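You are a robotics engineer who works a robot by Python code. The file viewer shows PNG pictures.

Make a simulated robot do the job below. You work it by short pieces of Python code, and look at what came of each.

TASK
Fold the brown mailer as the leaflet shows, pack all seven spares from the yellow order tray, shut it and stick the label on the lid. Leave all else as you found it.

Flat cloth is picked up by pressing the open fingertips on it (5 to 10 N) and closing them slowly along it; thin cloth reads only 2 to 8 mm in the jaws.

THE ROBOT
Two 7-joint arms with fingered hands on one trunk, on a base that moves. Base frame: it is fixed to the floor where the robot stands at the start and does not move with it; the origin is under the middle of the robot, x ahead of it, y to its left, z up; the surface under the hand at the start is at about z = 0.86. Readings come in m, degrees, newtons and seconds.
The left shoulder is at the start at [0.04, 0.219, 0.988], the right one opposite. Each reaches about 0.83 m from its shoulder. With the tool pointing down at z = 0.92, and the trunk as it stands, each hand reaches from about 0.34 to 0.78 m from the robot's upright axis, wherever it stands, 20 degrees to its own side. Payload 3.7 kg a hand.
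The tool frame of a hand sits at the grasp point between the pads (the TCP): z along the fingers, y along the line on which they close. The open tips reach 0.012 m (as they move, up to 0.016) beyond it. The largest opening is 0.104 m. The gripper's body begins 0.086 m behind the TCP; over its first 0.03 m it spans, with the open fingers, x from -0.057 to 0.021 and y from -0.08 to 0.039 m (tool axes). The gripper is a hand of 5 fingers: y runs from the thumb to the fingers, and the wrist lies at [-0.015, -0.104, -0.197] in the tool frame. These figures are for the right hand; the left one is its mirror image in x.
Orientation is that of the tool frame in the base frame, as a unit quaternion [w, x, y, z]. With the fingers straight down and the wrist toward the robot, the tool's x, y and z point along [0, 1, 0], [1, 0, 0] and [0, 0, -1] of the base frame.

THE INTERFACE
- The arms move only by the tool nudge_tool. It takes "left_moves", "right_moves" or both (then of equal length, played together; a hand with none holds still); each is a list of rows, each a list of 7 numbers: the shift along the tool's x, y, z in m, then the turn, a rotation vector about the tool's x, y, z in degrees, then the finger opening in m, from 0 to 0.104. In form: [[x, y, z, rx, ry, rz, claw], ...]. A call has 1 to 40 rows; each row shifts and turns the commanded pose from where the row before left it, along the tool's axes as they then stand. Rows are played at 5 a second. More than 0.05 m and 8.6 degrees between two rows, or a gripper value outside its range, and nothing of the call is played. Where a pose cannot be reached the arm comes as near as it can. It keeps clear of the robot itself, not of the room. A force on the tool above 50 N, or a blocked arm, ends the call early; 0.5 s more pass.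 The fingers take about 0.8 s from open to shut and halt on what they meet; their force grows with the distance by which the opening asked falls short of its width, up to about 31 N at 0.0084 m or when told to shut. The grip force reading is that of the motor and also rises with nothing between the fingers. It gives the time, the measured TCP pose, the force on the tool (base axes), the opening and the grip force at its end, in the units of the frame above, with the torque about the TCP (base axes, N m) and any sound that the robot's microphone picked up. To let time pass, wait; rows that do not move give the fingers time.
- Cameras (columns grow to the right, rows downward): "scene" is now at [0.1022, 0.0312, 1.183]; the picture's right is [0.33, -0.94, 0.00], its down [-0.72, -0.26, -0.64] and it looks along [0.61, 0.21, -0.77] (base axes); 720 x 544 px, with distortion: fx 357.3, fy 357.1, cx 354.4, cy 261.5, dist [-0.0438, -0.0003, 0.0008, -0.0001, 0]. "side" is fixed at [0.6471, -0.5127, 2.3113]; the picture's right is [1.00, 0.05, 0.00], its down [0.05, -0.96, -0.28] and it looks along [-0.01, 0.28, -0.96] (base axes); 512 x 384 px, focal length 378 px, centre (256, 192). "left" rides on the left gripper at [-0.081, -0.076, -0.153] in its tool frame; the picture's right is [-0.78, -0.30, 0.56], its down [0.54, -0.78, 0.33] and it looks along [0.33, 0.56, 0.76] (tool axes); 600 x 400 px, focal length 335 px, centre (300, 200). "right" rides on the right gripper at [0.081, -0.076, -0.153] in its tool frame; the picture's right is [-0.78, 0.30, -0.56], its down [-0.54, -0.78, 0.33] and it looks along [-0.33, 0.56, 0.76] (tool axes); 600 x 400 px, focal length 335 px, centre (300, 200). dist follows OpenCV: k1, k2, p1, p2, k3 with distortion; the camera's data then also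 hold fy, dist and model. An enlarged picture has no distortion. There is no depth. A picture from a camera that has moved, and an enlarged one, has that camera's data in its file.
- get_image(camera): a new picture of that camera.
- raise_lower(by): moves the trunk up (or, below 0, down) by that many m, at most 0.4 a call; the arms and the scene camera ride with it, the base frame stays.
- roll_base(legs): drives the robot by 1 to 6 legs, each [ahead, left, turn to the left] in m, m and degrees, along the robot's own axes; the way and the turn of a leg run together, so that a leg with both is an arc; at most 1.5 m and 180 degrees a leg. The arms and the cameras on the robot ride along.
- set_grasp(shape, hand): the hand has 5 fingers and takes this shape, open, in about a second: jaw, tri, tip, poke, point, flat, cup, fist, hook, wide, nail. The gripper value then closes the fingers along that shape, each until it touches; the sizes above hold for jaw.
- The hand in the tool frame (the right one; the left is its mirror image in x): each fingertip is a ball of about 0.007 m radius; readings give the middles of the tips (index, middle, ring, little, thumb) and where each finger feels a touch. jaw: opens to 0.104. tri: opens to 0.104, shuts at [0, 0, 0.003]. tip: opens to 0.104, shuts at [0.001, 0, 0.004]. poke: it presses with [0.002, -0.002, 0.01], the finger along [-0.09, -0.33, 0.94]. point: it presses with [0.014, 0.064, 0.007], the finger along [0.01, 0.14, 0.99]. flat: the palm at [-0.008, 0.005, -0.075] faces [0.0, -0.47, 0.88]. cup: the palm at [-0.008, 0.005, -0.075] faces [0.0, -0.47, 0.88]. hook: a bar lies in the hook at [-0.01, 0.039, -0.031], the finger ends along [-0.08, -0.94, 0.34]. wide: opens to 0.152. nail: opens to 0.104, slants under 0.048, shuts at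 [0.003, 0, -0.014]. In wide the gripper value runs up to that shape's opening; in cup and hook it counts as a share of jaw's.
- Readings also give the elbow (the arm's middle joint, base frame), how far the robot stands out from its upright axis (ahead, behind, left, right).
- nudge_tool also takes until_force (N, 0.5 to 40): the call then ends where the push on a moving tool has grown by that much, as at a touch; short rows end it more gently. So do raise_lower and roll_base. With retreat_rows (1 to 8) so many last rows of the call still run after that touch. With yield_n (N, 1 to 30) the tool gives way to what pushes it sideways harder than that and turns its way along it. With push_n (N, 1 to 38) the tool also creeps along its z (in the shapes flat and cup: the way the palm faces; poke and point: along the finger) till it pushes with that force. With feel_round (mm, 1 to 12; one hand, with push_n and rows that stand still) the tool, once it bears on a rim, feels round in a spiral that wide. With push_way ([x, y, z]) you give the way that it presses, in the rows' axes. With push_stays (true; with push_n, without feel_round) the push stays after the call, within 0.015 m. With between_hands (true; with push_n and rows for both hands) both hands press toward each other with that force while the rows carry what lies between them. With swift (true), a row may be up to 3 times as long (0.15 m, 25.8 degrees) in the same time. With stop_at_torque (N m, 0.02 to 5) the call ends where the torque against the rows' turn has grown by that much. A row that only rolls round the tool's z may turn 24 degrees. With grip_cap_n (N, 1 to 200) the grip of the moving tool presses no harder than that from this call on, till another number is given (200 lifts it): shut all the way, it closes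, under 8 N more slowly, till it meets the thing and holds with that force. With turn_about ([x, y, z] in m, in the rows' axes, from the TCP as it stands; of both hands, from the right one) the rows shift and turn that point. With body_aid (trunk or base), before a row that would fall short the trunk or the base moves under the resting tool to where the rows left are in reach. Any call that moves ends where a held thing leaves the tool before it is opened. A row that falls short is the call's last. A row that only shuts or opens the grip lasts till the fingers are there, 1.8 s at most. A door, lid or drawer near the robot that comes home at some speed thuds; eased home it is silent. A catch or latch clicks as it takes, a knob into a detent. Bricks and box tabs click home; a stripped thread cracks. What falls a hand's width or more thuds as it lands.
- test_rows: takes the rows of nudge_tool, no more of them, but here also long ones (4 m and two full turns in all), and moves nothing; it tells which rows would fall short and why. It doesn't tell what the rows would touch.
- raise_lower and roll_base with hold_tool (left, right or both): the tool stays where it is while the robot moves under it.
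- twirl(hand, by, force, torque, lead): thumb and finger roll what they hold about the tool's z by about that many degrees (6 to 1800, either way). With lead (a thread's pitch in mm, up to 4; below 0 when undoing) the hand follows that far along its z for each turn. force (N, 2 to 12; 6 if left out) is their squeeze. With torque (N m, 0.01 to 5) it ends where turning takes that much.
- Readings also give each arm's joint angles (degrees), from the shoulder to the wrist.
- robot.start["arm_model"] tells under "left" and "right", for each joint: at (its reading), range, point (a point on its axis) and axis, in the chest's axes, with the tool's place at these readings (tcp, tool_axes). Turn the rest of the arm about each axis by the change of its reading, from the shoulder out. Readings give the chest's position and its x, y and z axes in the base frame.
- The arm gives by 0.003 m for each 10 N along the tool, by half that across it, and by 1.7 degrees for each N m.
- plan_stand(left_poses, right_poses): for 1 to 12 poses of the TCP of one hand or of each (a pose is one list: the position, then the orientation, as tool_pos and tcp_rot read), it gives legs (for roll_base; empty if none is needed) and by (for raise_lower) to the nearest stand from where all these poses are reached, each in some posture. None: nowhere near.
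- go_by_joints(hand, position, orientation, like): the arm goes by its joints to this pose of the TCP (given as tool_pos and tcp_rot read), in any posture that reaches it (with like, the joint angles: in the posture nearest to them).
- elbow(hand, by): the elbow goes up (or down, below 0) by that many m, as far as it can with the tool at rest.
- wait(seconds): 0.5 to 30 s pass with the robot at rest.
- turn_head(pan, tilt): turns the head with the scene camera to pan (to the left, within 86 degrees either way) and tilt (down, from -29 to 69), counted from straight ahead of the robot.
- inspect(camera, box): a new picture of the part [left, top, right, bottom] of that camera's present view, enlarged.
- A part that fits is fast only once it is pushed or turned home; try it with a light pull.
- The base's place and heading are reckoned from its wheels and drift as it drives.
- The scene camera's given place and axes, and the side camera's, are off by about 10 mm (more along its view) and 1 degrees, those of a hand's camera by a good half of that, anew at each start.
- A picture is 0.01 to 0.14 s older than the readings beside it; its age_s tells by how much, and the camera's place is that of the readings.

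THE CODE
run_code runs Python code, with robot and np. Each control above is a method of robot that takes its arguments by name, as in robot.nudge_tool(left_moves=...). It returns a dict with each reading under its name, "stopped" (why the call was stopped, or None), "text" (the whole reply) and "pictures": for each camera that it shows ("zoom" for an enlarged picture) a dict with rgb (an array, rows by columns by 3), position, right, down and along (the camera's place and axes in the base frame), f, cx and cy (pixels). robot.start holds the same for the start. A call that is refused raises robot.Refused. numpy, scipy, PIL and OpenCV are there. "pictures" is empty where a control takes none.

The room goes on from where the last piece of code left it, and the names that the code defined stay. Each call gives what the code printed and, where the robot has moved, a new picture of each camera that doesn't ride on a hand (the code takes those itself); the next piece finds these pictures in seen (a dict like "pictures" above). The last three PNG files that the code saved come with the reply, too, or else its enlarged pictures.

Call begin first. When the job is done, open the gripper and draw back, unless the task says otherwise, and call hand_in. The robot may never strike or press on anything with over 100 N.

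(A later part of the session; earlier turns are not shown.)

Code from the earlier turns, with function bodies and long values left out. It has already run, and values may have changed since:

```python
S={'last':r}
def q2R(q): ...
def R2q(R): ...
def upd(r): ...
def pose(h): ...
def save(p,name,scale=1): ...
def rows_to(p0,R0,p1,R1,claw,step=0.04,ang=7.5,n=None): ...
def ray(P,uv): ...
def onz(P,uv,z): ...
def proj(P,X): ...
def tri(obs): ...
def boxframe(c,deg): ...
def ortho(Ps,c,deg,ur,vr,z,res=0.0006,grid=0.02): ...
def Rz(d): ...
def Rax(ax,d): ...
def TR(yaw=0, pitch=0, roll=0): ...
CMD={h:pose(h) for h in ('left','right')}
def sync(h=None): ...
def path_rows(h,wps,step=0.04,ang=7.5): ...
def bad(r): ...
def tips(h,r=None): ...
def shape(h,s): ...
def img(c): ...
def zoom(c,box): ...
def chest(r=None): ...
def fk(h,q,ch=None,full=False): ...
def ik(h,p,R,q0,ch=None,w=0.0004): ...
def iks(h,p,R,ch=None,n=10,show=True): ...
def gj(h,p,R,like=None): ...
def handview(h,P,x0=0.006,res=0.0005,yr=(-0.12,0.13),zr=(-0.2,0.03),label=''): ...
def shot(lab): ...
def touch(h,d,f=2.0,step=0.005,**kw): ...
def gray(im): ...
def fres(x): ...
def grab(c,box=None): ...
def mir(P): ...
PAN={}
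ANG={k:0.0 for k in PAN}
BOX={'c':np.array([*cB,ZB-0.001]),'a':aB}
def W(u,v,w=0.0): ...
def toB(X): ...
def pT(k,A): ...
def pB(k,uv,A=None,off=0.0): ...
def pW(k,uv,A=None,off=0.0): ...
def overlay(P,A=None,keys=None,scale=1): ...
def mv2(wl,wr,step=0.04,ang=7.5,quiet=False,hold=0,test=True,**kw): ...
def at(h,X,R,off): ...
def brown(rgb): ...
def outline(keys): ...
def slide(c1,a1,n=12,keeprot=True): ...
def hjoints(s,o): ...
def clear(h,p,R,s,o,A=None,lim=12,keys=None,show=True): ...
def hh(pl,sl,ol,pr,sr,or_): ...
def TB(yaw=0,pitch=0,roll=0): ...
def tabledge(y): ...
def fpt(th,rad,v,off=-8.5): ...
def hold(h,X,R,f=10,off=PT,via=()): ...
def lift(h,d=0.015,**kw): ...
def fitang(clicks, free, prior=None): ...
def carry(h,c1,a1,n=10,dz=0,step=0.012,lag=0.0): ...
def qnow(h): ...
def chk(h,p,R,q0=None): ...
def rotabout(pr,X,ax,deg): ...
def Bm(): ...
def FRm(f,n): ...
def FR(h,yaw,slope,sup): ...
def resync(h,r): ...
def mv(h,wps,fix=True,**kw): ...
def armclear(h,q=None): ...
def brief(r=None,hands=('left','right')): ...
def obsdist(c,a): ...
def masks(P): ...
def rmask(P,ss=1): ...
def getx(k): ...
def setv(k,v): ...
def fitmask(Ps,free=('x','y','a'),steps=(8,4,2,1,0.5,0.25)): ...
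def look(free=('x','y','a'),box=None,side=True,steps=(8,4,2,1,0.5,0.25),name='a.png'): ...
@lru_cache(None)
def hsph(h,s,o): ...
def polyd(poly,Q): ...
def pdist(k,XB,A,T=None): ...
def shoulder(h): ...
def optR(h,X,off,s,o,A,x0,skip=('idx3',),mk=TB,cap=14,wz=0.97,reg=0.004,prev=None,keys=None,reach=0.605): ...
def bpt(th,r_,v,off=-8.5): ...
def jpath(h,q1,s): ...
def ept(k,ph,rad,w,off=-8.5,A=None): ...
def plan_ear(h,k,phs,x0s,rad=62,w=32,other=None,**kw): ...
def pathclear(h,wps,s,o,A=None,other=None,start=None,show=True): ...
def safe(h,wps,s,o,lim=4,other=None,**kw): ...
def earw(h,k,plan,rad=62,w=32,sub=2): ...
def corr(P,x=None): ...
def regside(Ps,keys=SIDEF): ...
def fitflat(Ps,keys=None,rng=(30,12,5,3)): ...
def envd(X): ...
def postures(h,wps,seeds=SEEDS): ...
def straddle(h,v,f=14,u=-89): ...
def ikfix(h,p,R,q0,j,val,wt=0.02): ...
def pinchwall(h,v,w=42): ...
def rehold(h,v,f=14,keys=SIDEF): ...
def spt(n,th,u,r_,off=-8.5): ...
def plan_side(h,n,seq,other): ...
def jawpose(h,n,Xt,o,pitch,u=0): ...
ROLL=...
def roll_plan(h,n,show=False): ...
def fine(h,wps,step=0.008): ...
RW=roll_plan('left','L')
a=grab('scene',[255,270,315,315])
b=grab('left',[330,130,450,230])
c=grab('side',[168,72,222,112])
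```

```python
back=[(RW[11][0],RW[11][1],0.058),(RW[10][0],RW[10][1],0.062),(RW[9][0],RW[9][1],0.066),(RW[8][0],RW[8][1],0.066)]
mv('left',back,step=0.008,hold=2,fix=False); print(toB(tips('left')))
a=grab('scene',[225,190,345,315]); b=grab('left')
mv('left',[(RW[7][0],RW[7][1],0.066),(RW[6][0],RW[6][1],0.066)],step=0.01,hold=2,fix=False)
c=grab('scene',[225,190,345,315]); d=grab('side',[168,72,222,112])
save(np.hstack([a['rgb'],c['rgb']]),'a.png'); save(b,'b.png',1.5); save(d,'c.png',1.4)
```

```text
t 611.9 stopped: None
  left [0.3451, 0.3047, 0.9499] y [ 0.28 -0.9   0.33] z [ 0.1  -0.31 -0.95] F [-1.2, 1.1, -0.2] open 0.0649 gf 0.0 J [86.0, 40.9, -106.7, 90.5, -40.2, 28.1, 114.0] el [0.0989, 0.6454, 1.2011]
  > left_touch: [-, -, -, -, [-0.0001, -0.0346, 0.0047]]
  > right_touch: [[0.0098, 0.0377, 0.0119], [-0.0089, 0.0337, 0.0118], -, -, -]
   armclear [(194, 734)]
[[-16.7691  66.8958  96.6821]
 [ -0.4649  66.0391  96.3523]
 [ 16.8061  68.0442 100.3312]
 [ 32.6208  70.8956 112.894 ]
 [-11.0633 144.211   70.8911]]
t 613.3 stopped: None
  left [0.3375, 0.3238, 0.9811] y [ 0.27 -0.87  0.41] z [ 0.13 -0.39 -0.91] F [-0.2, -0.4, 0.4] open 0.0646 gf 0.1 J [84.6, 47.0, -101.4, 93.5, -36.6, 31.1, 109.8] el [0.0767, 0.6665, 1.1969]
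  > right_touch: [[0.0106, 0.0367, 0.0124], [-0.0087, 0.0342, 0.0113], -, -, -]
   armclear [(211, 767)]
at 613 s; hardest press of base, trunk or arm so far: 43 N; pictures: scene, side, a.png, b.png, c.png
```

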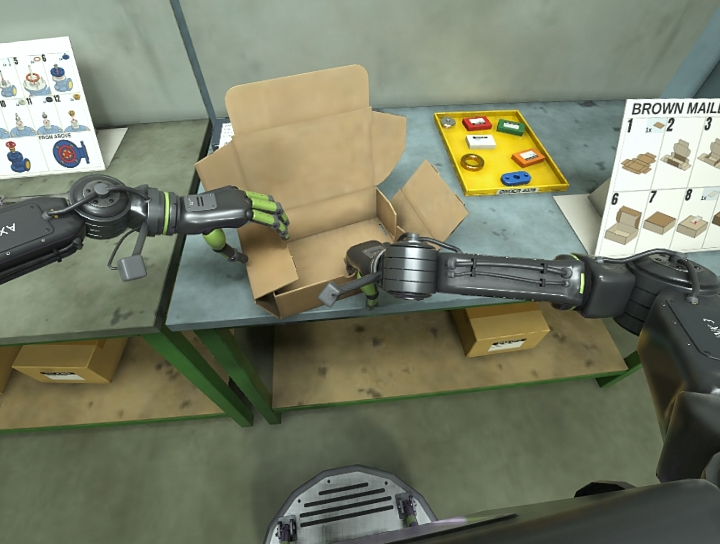

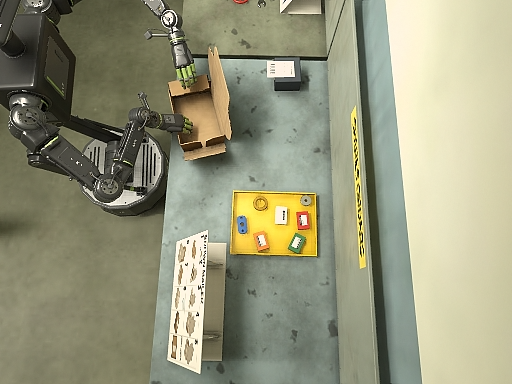

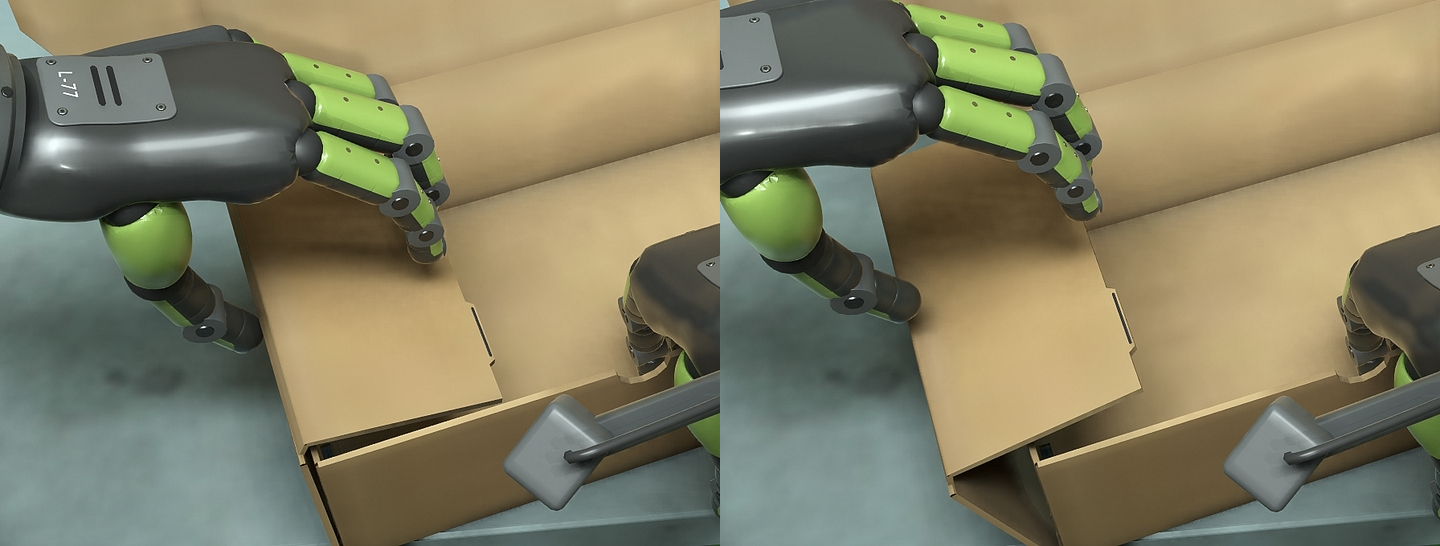

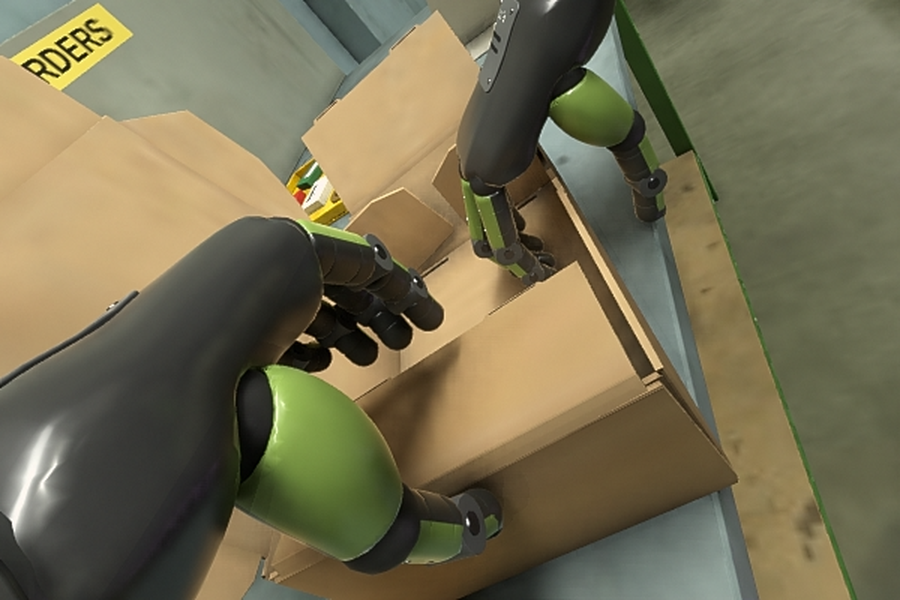

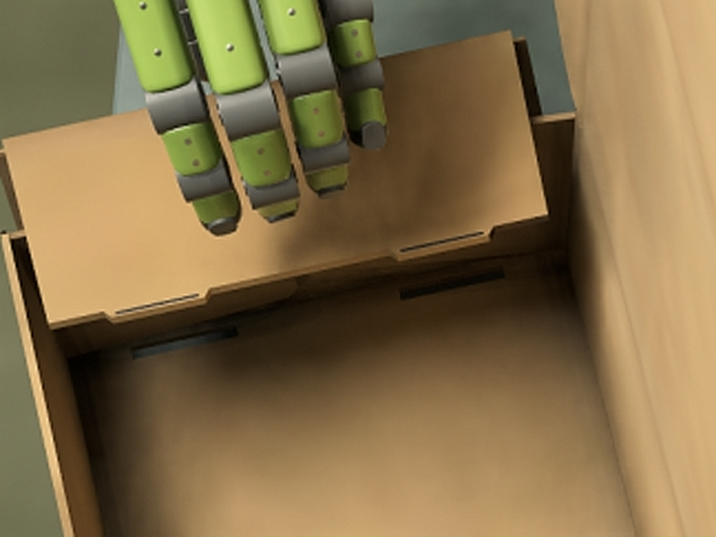

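```python
Za=grab('scene',[240,275,300,320]); Pl=grab('left'); ANG.update(sideL=75,rimL=20,inL=75)
uv=proj(Pl,pW('rimL',(-83,213)))[0]; print(uv)
Zb=grab('left',[uv[0]-75,uv[1]-50,uv[0]+75,uv[1]+50]); save(Za,'a.png'); save(Zb,'b.png',1.3); save(Pl,'c.png',1.3)
```

```text
[455.8365 284.256 ]
at 613 s; hardest press of base, trunk or arm so far: 43 N; pictures: a.png, b.png, c.png
```

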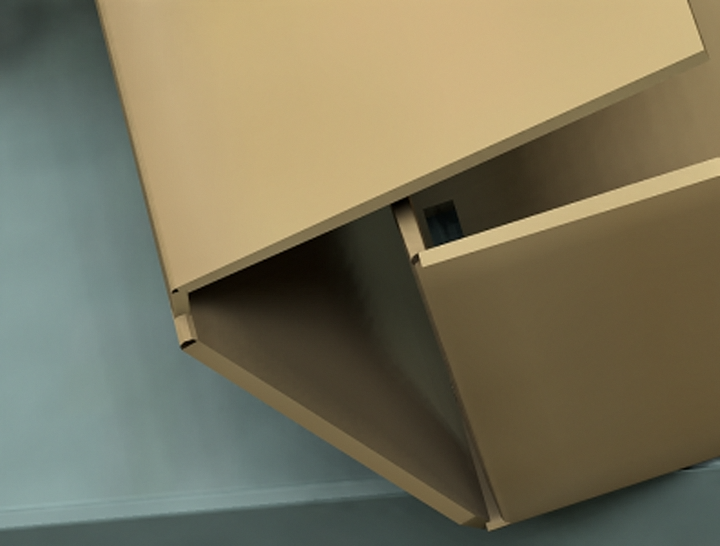

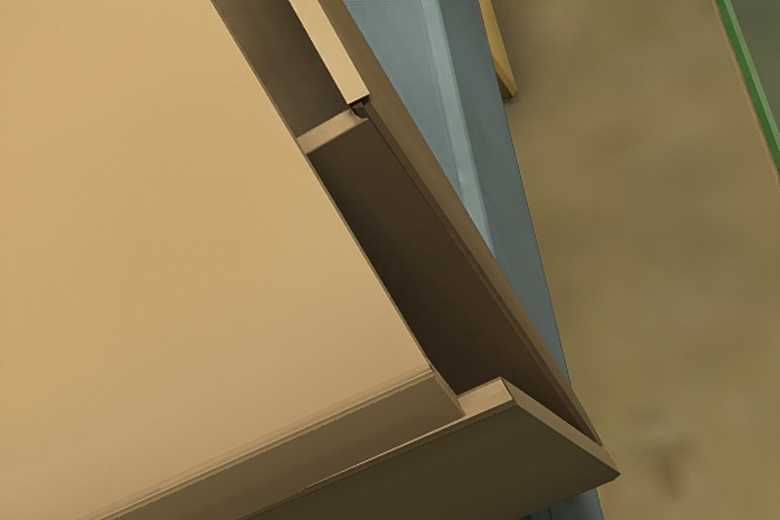

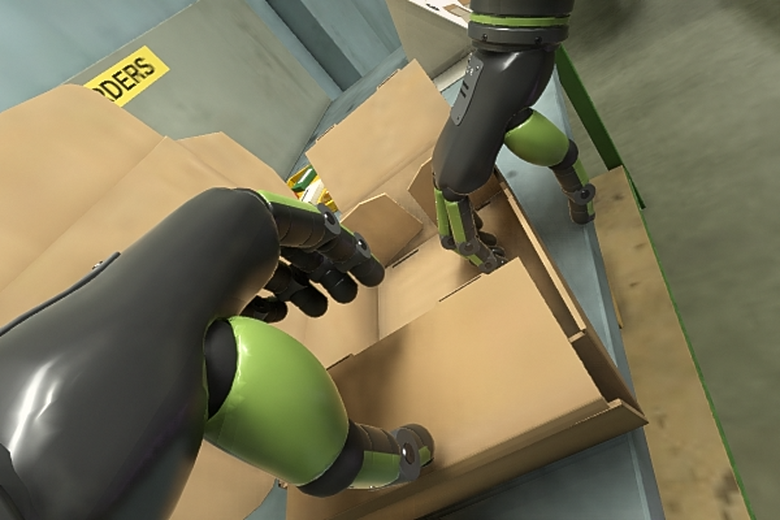

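```python
import inspect as _i
print(ANG); print(BOX)
print(PAN.keys())
print(brief())
```

```text
{'base': 0.0, 'front': 89, 'back': 81, 'lid': -3, 'tuck': 2, 'ebL': 87, 'efL': 87, 'dustL': 0, 'sideL': 75, 'rimL': 20, 'inL': 75, 'ebR': 86, 'efR': 89, 'dustR': 0, 'sideR': 54, 'rimR': 6, 'inR': 0.0}
{'c': array([0.3868, 0.2065, 0.8627]), 'a': np.float64(17.20648415784475), 'T': array([[1., 0., 0.],
       [0., 1., 0.],
       [0., 0., 1.]])}
dict_keys(['base', 'front', 'back', 'lid', 'tuck', 'ebL', 'efL', 'dustL', 'sideL', 'rimL', 'inL', 'ebR', 'efR', 'dustR', 'sideR', 'rimR', 'inR'])
t 613.3 stopped: None
  left [0.3375, 0.3238, 0.9811] y [ 0.27 -0.87  0.41] z [ 0.13 -0.39 -0.91] F [-0.2, -0.4, 0.4] open 0.0646 gf 0.1 J [84.6, 47.0, -101.4, 93.5, -36.6, 31.1, 109.8] el [0.0767, 0.6665, 1.1969]
  right [0.3108, 0.1609, 0.8729] y [0.95 0.3  0.03] z [ 0.03  0.01 -1.  ] F [-2.4, -0.4, 13.6] open 0.0562 gf 0.0 J [55.6, 39.6, -80.7, 115.7, 25.2, -72.3, 68.0] el [0.139, -0.1751, 1.0786]
  > right_touch: [[0.0106, 0.0367, 0.0124], [-0.0087, 0.0342, 0.0113], -, -, -]
   armclear [(211, 767), (167, 250)]
None
at 613 s; hardest press of base, trunk or arm so far: 43 N; pictures: none, as the robot has not moved
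```

```python
print(ROLL)
for k,v in PAN.items(): print(k,v)
P=grab('scene'); save(P,'a.png',scale=1.5)
Pl=grab('left'); save(Pl,'b.png',scale=1.5)
```

```text
[(34, 0, 66, 48, 0.055), (48, 0, 66, 48, 0.055), (62, 2, 66, 44, 0.055), (76, 5, 65, 38, 0.055), (88, 10, 63, 32, 0.055), (90, 30, 61, 28, 0.055), (90, 50, 59, 24, 0.063), (90, 70, 58, 21, 0.063), (90, 88, 58, 19, None), (90, 104, 58, 15, None), (90, 120, 57, 11, None), (90, 135, 56, 7, None), (90, 150, 55, 4, None), (90, 162, 54, 2, None), (90, 172, 53, 0, None)]
base (None, None, None, [(-85, -132), (85, -132), (85, 132), (-85, 132)])
front ('base', (-85, 0), (0, 1), [(-85, -129), (-163, -129), (-163, -11), (-153, 0), (-163, 11), (-163, 129), (-85, 129)])
back ('base', (85, 0), (0, -1), [(85, -129), (163, -129), (163, 129), (85, 129)])
lid ('back', (163, 0), (0, -1), [(163, -121), (329, -121), (329, 121), (163, 121)])
tuck ('lid', (329, 0), (0, -1), [(329, -116), (385, -116), (397, -111), (402, -99), (402, 99), (397, 111), (385, 116), (329, 116)])
ebL ('back', (0, 129), (1, 0), [(88, 129), (88, 205), (92, 209), (145, 209), (157, 184), (161, 129)])
efL ('front', (0, 129), (1, 0), [(-88, 129), (-88, 205), (-92, 209), (-145, 209), (-157, 184), (-161, 129)])
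dustL ('lid', (0, 121), (1, 0), [(165, 121), (170, 140), (185, 158), (210, 177), (236, 190), (298, 190), (322, 121)])
sideL ('base', (0, 132), (1, 0), [(-86, 132), (-86, 210), (86, 210), (86, 132)])
rimL ('sideL', (0, 210), (1, 0), [(-83, 210), (-83, 217), (83, 217), (83, 210)])
inL ('rimL', (0, 217), (1, 0), [(-83, 217), (-79, 294), (-61, 294), (-59, 297), (-31, 297), (-29, 294), (29, 294), (31, 297), (59, 297), (61, 294), (79, 294), (83, 217)])
ebR ('back', (0, -129), (-1, 0), [(88, -129), (88, -205), (92, -209), (145, -209), (157, -184), (161, -129)])
efR ('front', (0, -129), (-1, 0), [(-88, -129), (-88, -205), (-92, -209), (-145, -209), (-157, -184), (-161, -129)])
dustR ('lid', (0, -121), (-1, 0), [(165, -121), (170, -140), (185, -158), (210, -177), (236, -190), (298, -190), (322, -121)])
sideR ('base', (0, -132), (-1, 0), [(-86, -132), (-86, -210), (86, -210), (86, -132)])
rimR ('sideR', (0, -210), (-1, 0), [(-83, -210), (-83, -217), (83, -217), (83, -210)])
inR ('rimR', (0, -217), (-1, 0), [(-83, -217), (-79, -294), (-61, -294), (-59, -297), (-31, -297), (-29, -294), (29, -294), (31, -297), (59, -297), (61, -294), (79, -294), (83, -217)])
at 613 s; hardest press of base, trunk or arm so far: 43 N; pictures: a.png, b.png
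```

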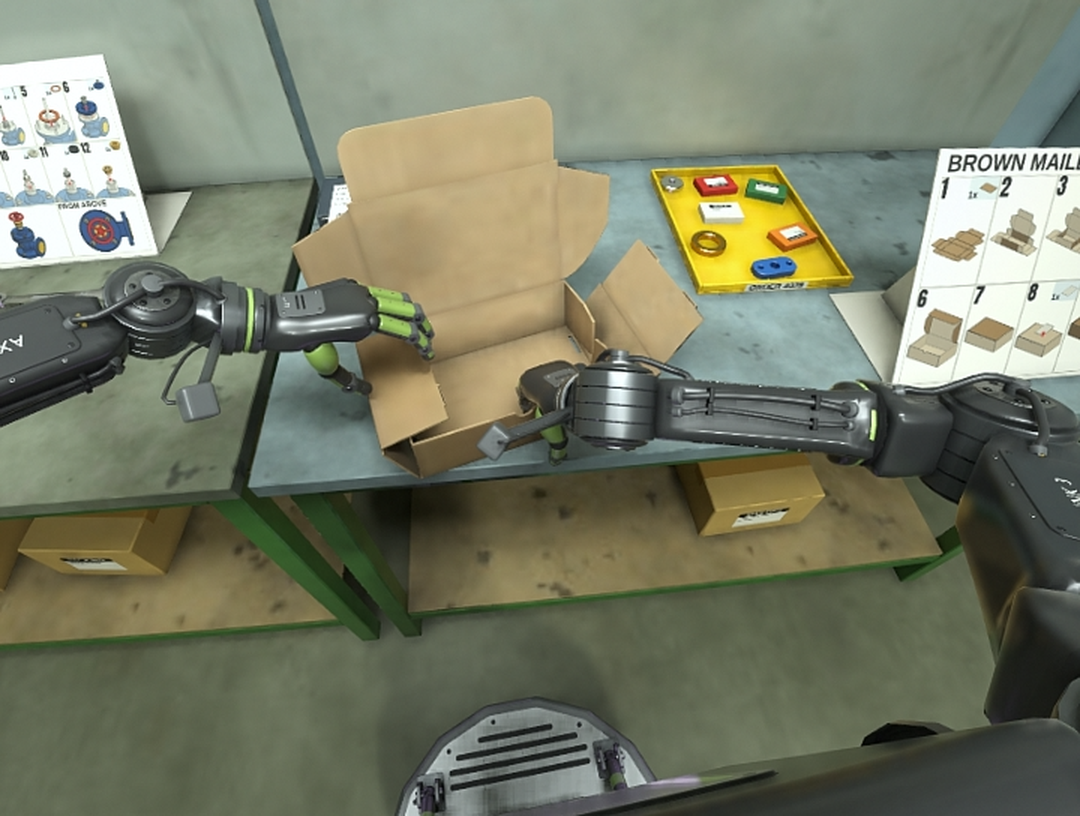

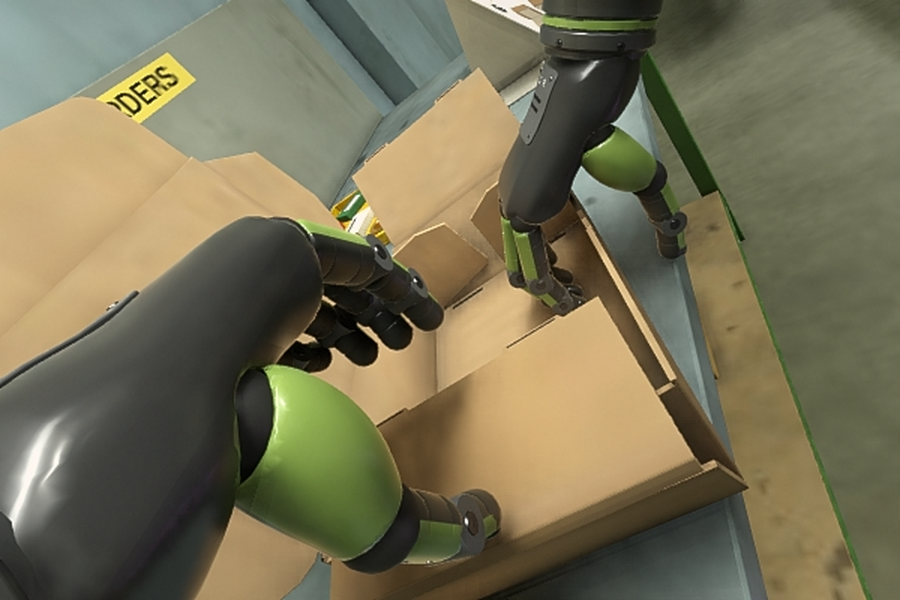

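```python
Za=grab('scene',[235,250,315,330]); save(Za,'a.png'); 
Zb=grab('left',[400,240,520,350]); save(Zb,'b.png')
save(overlay(grab('scene',[190,150,420,330])),'c.png')
print(Za['rgb'].shape,Zb['rgb'].shape)
```

```text
(546, 720, 3) (400, 600, 3)
at 613 s; hardest press of base, trunk or arm so far: 43 N; pictures: a.png, b.png, c.png
```

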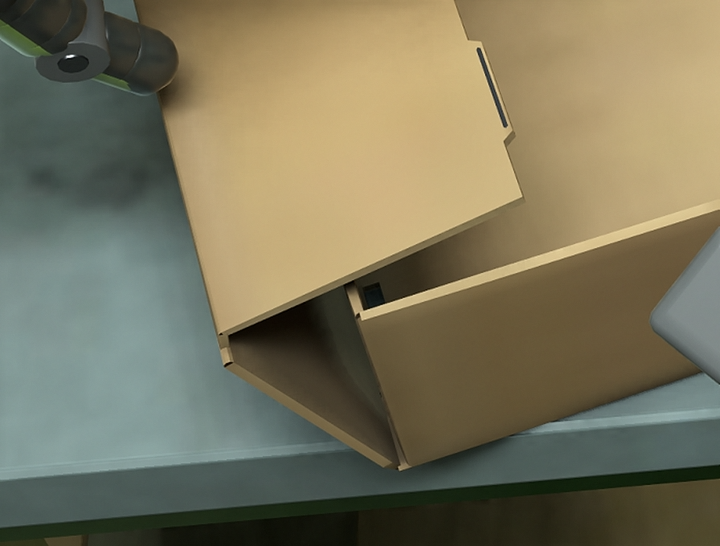

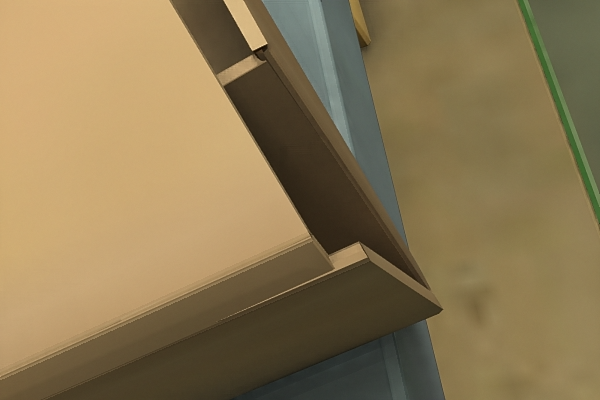

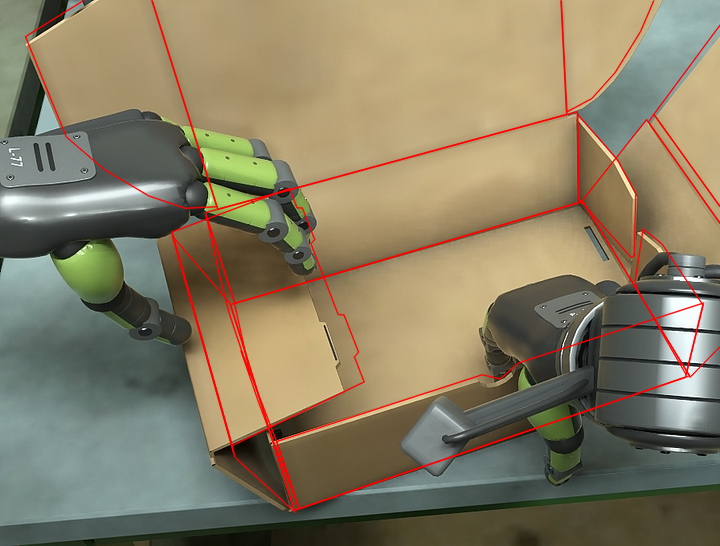

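```python
B0=dict(c=BOX['c'].copy(),a=BOX['a'])
cl=[(Za,'sideL',(-86,210),(229,362)),(Za,'rimL',(-83,217),(223,337)),(Za,'inL',(-79,294),(522,203)),(Za,'sideL',(-86,132),(396,465)),
    (Zb,'sideL',(-86,210),(366,250)),(Zb,'rimL',(-83,217),(312,242)),(Zb,'sideL',(-86,132),(434,300)),(Za,'front',(-163,129),(361,315))]
fitang(cl,['x','y','sideL','rimL','inL','front'])
save(overlay(Za),'a.png'); save(overlay(Zb),'b.png'); print(BOX)
```

```text
{'x': 387.1, 'y': 209.5, 'sideL': 67.8, 'rimL': 25.8, 'inL': 79.4, 'front': 87.6} res mm [1.  1.1 0.2 1.3 1.4 1.3 0.7 0.6]
{'c': array([0.3871, 0.2095, 0.8627]), 'a': np.float64(17.20648415784475), 'T': array([[1., 0., 0.],
       [0., 1., 0.],
       [0., 0., 1.]])}
at 613 s; hardest press of base, trunk or arm so far: 43 N; pictures: a.png, b.png
```

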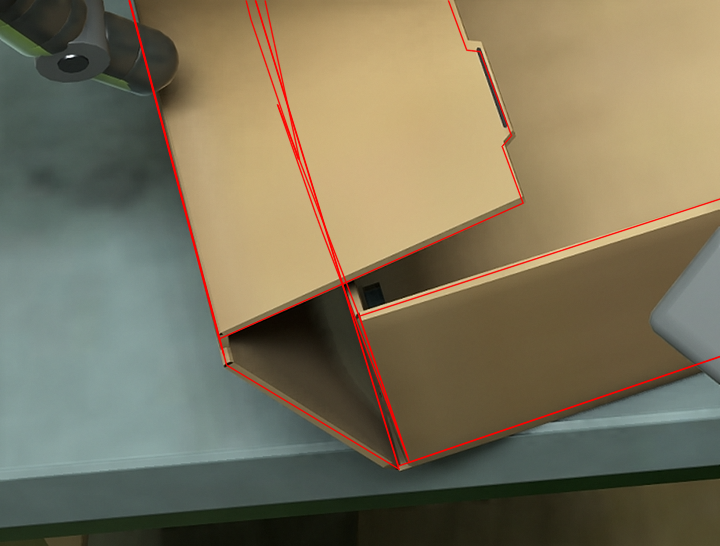

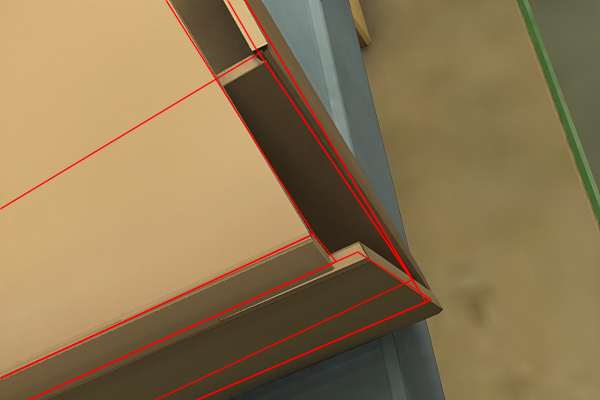

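```python
print(toB(tips('left')).round(0))
Z=grab('scene',[330,170,430,250]); save(overlay(Z),'a.png'); S['Zr']=Z
P=grab('scene',[190,50,480,260]); save(overlay(P),'b.png')
for b in (81,84,86,88,90):
    A={**ANG,'back':b}; print(b,pB('ebL',[(161,129),(157,184),(145,209),(88,205)],A).round(1).tolist())
RW=roll_plan('left','L')
for w,r in zip(RW,ROLL): print(r,toB(w[0]).round(0),round(w[2],4))
```

```text
[[-19.  86. 131.]
 [ -3.  85. 131.]
 [ 14.  87. 135.]
 [ 30.  91. 147.]
 [-14. 160.  99.]]
81 [[96.9, 129.0, 75.1], [42.0, 131.9, 79.7], [15.5, 133.2, 71.8], [10.5, 133.0, 14.8]]
84 [[92.9, 129.0, 75.6], [37.9, 131.9, 77.3], [11.8, 133.2, 68.0], [9.8, 133.0, 10.9]]
86 [[90.3, 129.0, 75.8], [35.2, 131.9, 75.7], [9.5, 133.2, 65.4], [9.5, 133.0, 8.3]]
88 [[87.7, 129.0, 76.0], [32.6, 131.9, 73.9], [7.3, 133.2, 62.8], [9.3, 133.0, 5.6]]
90 [[85.0, 129.0, 76.0], [30.1, 131.9, 72.0], [5.1, 133.2, 60.0], [9.1, 133.0, 3.0]]
(34, 0, 66, 48, 0.055) [-11. 288.  55.] 0.055
(48, 0, 66, 48, 0.055) [-11. 265.  84.] 0.055
(62, 2, 66, 44, 0.055) [-11. 235. 110.] 0.055
(76, 5, 65, 38, 0.055) [-11. 200. 128.] 0.055
(88, 10, 63, 32, 0.055) [-11. 165. 134.] 0.055
(90, 30, 61, 28, 0.055) [-11. 139. 129.] 0.055
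(90, 50, 59, 24, 0.063) [-11. 126. 117.] 0.063
(90, 70, 58, 21, 0.063) [-11. 113. 101.] 0.063
(90, 88, 58, 19, None) [-11. 106.  85.] 0.0619
(90, 104, 58, 15, None) [-11. 105.  71.] 0.0617
(90, 120, 57, 11, None) [-11. 107.  57.] 0.0561
(90, 135, 56, 7, None) [-11. 111.  47.] 0.0477
(90, 150, 55, 4, None) [-11. 116.  39.] 0.0369
(90, 162, 54, 2, None) [-11. 121.  34.] 0.0268
(90, 172, 53, 0, None) [-11. 125.  31.] 0.0179
at 613 s; hardest press of base, trunk or arm so far: 43 N; pictures: a.png, b.png
```

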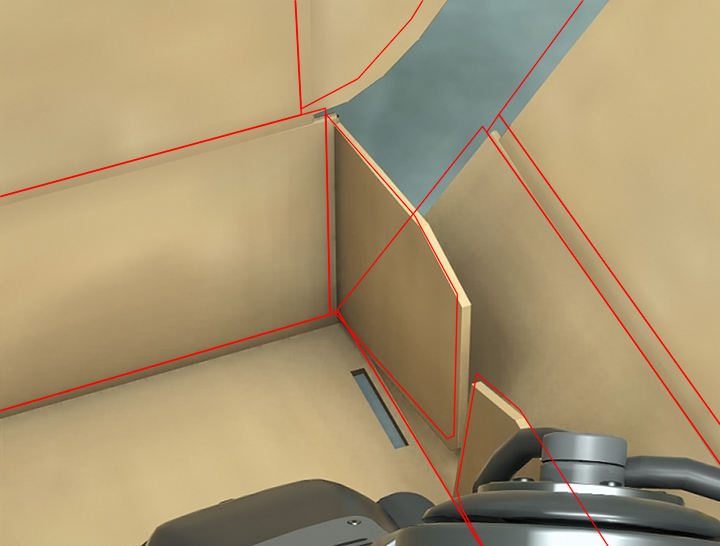

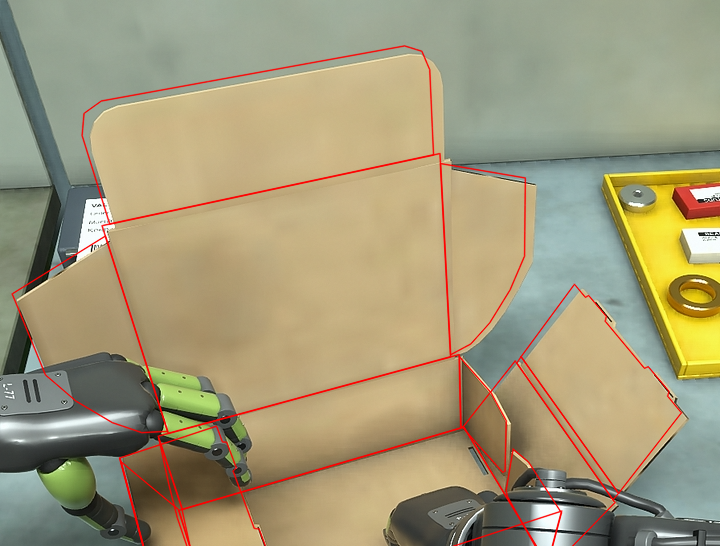

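```python
BOX['c'][:]=[0.3870,0.2075,0.8627]; ANG['front']=88
RW=roll_plan('left','L')
def FB(h): return (np.array(S['last'][h+'_contact_force'])@Bm()).round(1)
def st(h='left'):
    r=S['last']; t=toB(tips(h)).round(0); print('t',round(r['time'],1) if 'time' in r else '', 'F(uvw)',FB(h),'o',r[h+'_opening'] if h+'_opening' in r else None,'mid',t[1],'th',t[4],r['stopped'])
print([k for k in S['last'].keys()])
p,R=CMD['left']; t=toB(tips('left'))[4]
def thumbto(X): return p+(np.array(X)-t)@Bm().T/1000
mv('left',[(thumbto((-14,176,99)),R,0.066),(thumbto((-14,173,64)),R,0.066)],quiet=True); st()
mv('left',[(thumbto((-14,142,60)),R,0.066)],step=0.008,quiet=True,fix=False); st()
mv('left',fine('left',[RW[9]]),quiet=True,fix=False,hold=2); st(); brief()
save(grab('left'),'a.png',scale=1.5); save(overlay(grab('scene',[190,150,420,330]),{**ANG,'sideL':90}),'b.png')
```

```text
['stopped', 'text', 'clock', 'left_tool_pos', 'left_tcp_rot', 'left_contact_force', 'left_mean force', 'left_moment', 'left_opening', 'left_finger_force', 'left_shape', 'left_fingertips', 'left_joint angles', 'left_elbow', 'right_tool_pos', 'right_tcp_rot', 'right_contact_force', 'right_mean force', 'right_still pressing with', 'right_moment', 'right_opening', 'right_finger_force', 'right_shape', 'right_fingertips', 'right_touch', 'right_joint angles', 'right_elbow', "left joints allow a turn about the tool's z of", 'trunk travel left (down, up)', 'robot x, y, heading', 'stands out', 'chest position', 'chest axes', 'head pan, tilt', 'hardest press of base, trunk or arm so far', 'stops so far', 'pictures']
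t  F(uvw) [ 0.3  0.3 -0.2] o 0.0654 mid [-1. 96. 94.] th [-11. 172.  62.] None
t  F(uvw) [-0.3  1.3  0.6] o 0.0655 mid [-1. 64. 94.] th [-11. 140.  62.] None
t  F(uvw) [-0.3  0.5  0.1] o 0.0628 mid [-1. 67. 78.] th [-12. 142.  59.] None
t 616.8 stopped: None
  left [0.3448, 0.3034, 0.9349] y [ 0.29 -0.92  0.26] z [ 0.08 -0.25 -0.96] F [-0.4, 0.4, 0.1] open 0.0628 gf 0.0 J [88.4, 38.1, -111.1, 89.1, -41.5, 27.4, 116.8] el [0.1097, 0.6359, 1.2085]
  right [0.3107, 0.1609, 0.8733] y [0.95 0.3  0.03] z [ 0.03  0.01 -1.  ] F [-0.9, -0.3, 13.6] open 0.0557 gf 0.0 J [55.6, 39.6, -80.7, 115.8, 25.2, -72.4, 68.0] el [0.139, -0.1751, 1.0786]
  > left_touch: [-, -, -, -, [-0.0003, -0.0333, 0.0052]]
  > right_touch: [[0.0097, 0.0371, 0.0117], [-0.0093, 0.0343, 0.0122], -, -, -]
   armclear [(190, 722), (167, 250)]
at 617 s; hardest press of base, trunk or arm so far: 43 N; pictures: scene, side, a.png, b.png
```

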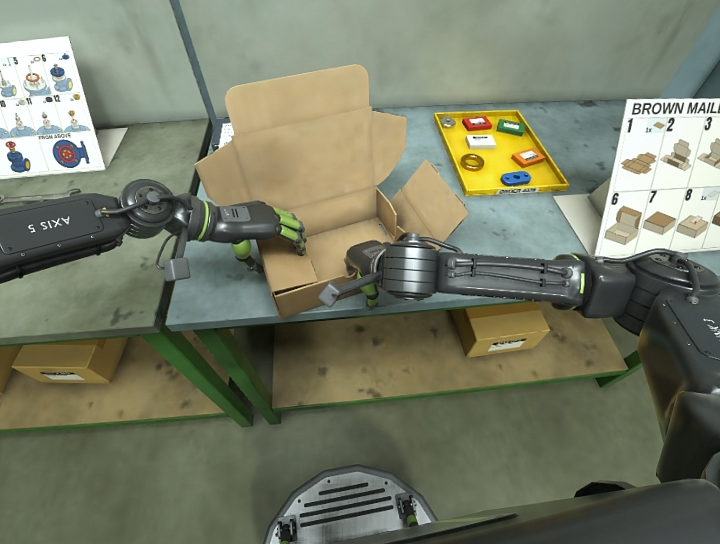

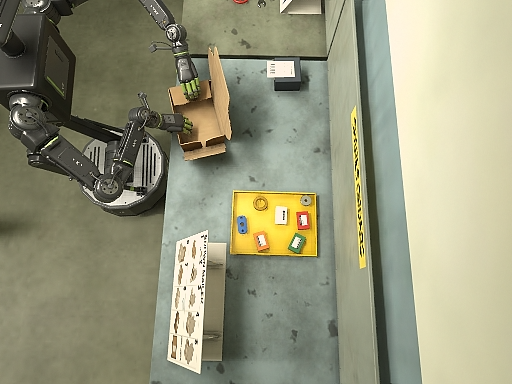

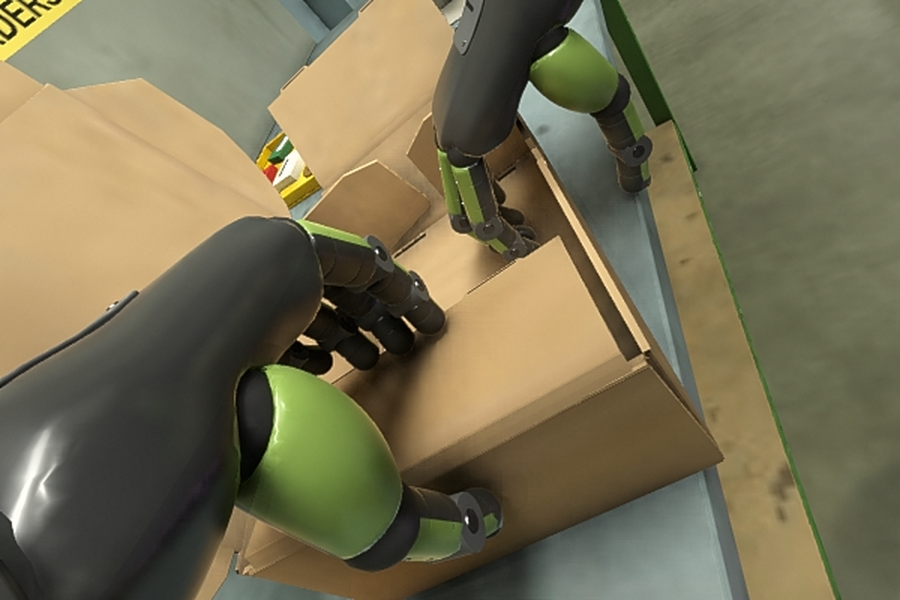

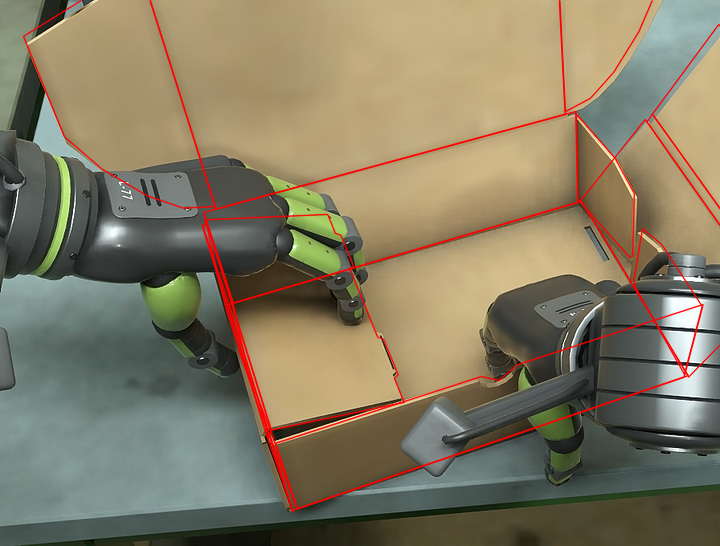

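```python
def st(h='left'):
    r=S['last']; t=toB(tips(h)).round(0); print('t',round(r['clock'],1),'F',FB(h),'M',(np.array(r[h+'_moment'])@Bm()).round(2),'o',r[h+'_opening'],'gf',r[h+'_finger_force'],'mid',t[1],'th',t[4],'touch',[int(x is not None and x!='-') for x in r.get(h+'_touch',[])],r['stopped'])
print(S['last']['left_touch'])
def rollpose(h,n,rho,d,pitch,o=None,r1=None,vt=140.5):
    sv=1 if n=='L' else -1; r1=rho/2 if r1 is None else r1
    A={**ANG,'side'+n:90,'rim'+n:r1,'in'+n:rho-r1}; Xt=pW('in'+n,(0,sv*(217+d)),A,-8.3)[0]
    if o is None: o=((vt-abs(toB(Xt)[1]))/np.cos(np.radians(pitch))-13.2)/1000
    return jawpose(h,n,Xt,o,pitch)
for rho in (110,116,122):
    w=rollpose('left','L',rho,58,13,r1=rho-82)
    mv('left',fine('left',[w]),quiet=True,fix=False,hold=3); print(rho,round(w[2],4)); st()
save(grab('left',[130,320,230,400]),'a.png'); save(grab('left',[380,190,480,270]),'b.png')
```

```text
[None, None, None, None, [-0.0003, -0.0333, 0.0052]]
110 0.0577
t 618.1 F [1.7 1.6 0.2] M [ 0.01 -0.04 -0.04] o 0.0459 gf 1.8 mid [-0. 77. 73.] th [-10. 138.  60.] touch [0, 0, 0, 0, 1] None
116 0.0568
t 619.2 F [-0.5  1.   1.5] M [-0.01 -0.01 -0.01] o 0.0486 gf 0.7 mid [ 2. 75. 67.] th [-10. 139.  53.] touch [0, 1, 0, 0, 1] None
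122 0.0551
t 620.1 F [0.3 1.  0.6] M [-0.01  0.01  0.  ] o 0.0486 gf 0.9 mid [ 2. 76. 61.] th [ -9. 141.  47.] touch [0, 0, 1, 0, 1] None
at 620 s; hardest press of base, trunk or arm so far: 43 N; pictures: scene, side, a.png, b.png
```

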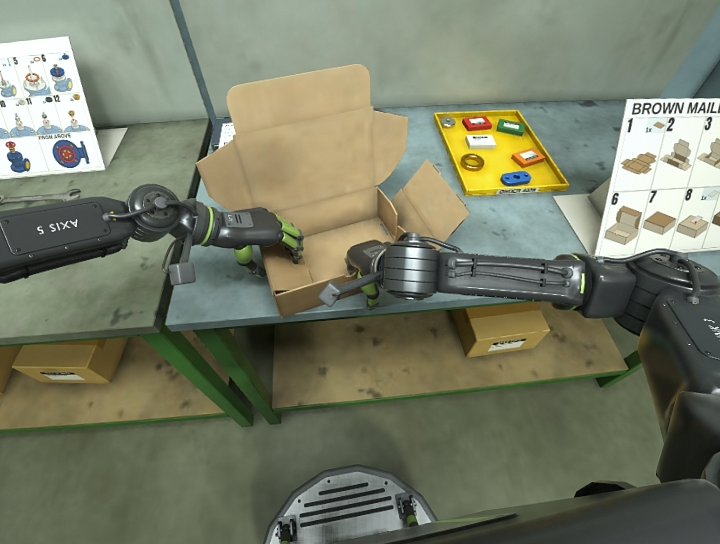

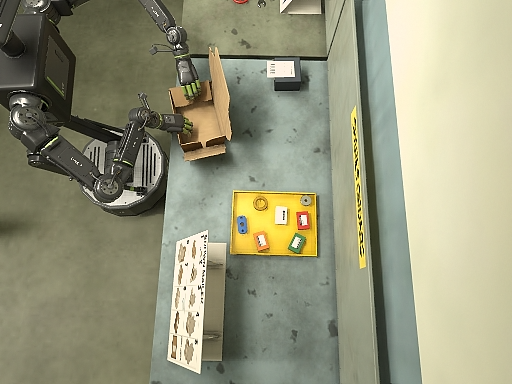

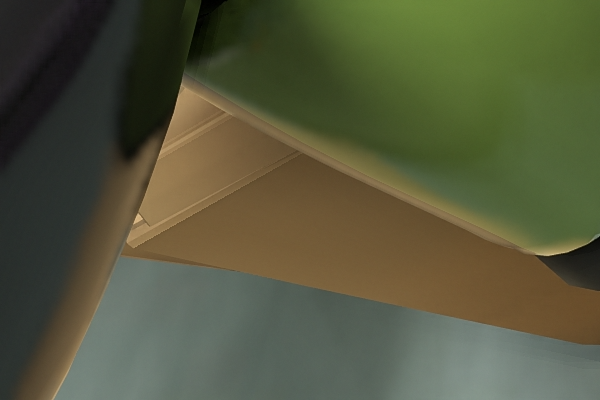

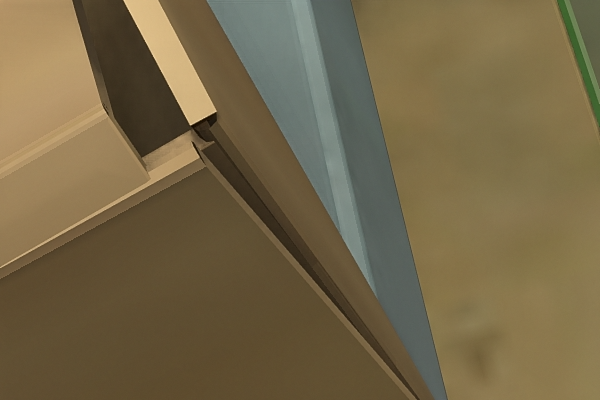

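```python
ANG.update(sideL=90,rimL=32,inL=88)
wps=[(W(-89,-20,125),TB(0),0.055),(W(0,-120,290),TB(0),0.055),(W(108,-165,290),TB(0),0.055),(W(108,-165,197),TB(0),0.055),(W(72,-165,197),TB(0),0.055)]
postures('right',wps)
print(pathclear('right',wps[:4],'jaw',0.055))
```

```text
0 margin 22 arm [281 258] [ 83.  41. -90. 122.  48. -77.  74.] -> [ 85.  37. -76.  77.  67. -67.  28.]
1 margin 12 arm [282 271] [  92.   40. -100.  122. -130.   72. -101.] -> [  97.   38.  -95.   77. -103.   58. -148.]
path [(13, 'base', 'mid3'), (54, 'front', 'th3'), (31, 'tuck', 'idx2'), (5, 'dustR', 'idx2')]
5
at 620 s; hardest press of base, trunk or arm so far: 43 N; pictures: none, as the robot has not moved
```

```python
lift('right',0.03,fix=False); sync('right')
wps=[(W(-89,-20,125),TB(0),0.055),(W(0,-120,290),TB(0),0.07),(W(106,-165,290),TB(0),0.07),(W(106,-165,197),TB(0),0.07)]
print(pathclear('right',wps,'jaw',0.07))
mv('right',wps); st('right'); st('left')
save(overlay(grab('scene',[190,50,480,330])),'a.png')
```

```text
resync right 9.1 1.4
path [(26, 'front', 'idx1'), (58, 'front', 'th3'), (29, 'tuck', 'idx3'), (6, 'dustR', 'idx1')]
6
t 624.4 stopped: None
  right [0.5364, 0.0849, 1.0585] y [ 0.95  0.3  -0.  ] z [-0. -0. -1.] F [0.4, 0.3, -0.4] open 0.0686 gf 0.0 J [82.3, 30.0, -65.9, 66.5, 62.0, -70.9, 21.4] el [0.2034, -0.1204, 1.1842]
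  > left_touch: [[-0.0061, 0.0255, 0.0072], [0.0141, 0.0284, 0.0111], -, -, [-0.0004, -0.028, 0.0041]]
   armclear [(266, 257)]
resync right 3.9 0.3
t 625.3 F [-0.5 -0.4  0.3] M [ 0.04  0.01 -0.02] o 0.0686 gf 0.0 mid [ 147. -175.  193.] th [  62. -165.  194.] touch [] None
t 625.3 F [-0.1  0.3  0.4] M [-0.07 -0.04  0.02] o 0.0486 gf 0.3 mid [ 2. 76. 61.] th [-10. 140.  47.] touch [1, 1, 0, 0, 1] None
at 625 s; hardest press of base, trunk or arm so far: 43 N; pictures: scene, side, a.png
```

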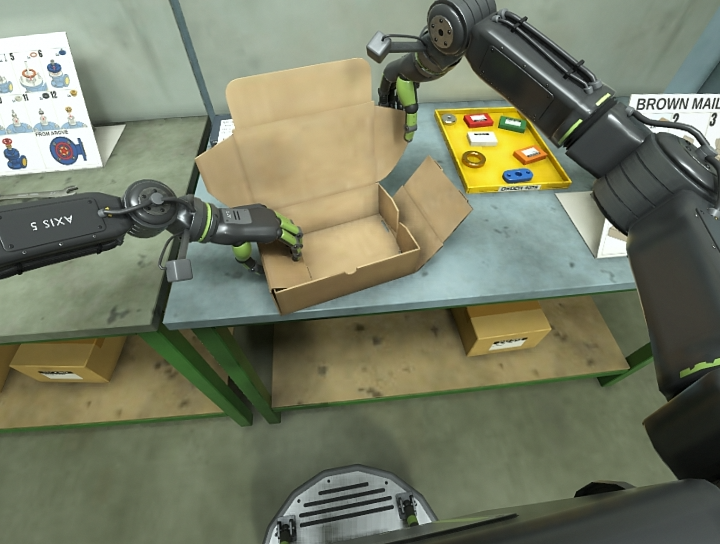

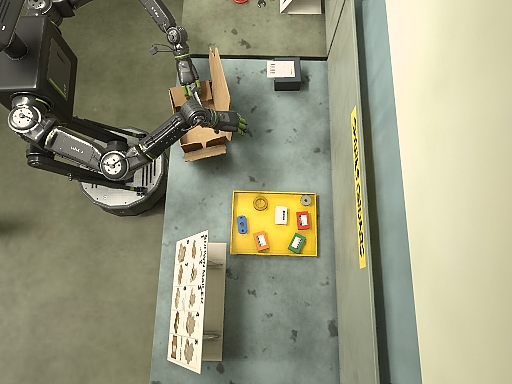

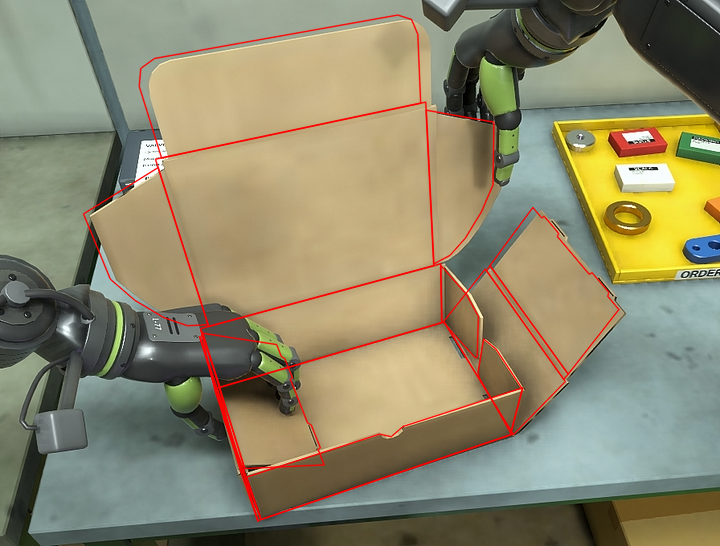

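```python
mv('right',[(W(65,-165,200),TB(0),0.07)],step=0.005,quiet=True,hold=2,fix=False); st('right'); st('left')
Z=grab('scene',[330,160,430,240]); save(overlay(Z,{**ANG,'back':88}),'b.png')
save(overlay(grab('scene',[190,50,480,330]),{**ANG,'back':88}),'a.png')
```

```text
resync right 4.0 0.3
t 627.6 F [0.8 0.4 0. ] M [-0.01  0.    0.03] o 0.0689 gf 0.1 mid [ 106. -179.  194.] th [  21. -168.  196.] touch [] None
t 627.6 F [-1.   0.9  0.5] M [-0.03 -0.01  0.02] o 0.0483 gf 1.2 mid [ 2. 76. 61.] th [-10. 140.  47.] touch [1, 1, 0, 0, 1] None
at 628 s; hardest press of base, trunk or arm so far: 43 N; pictures: scene, side, b.png, a.png
```

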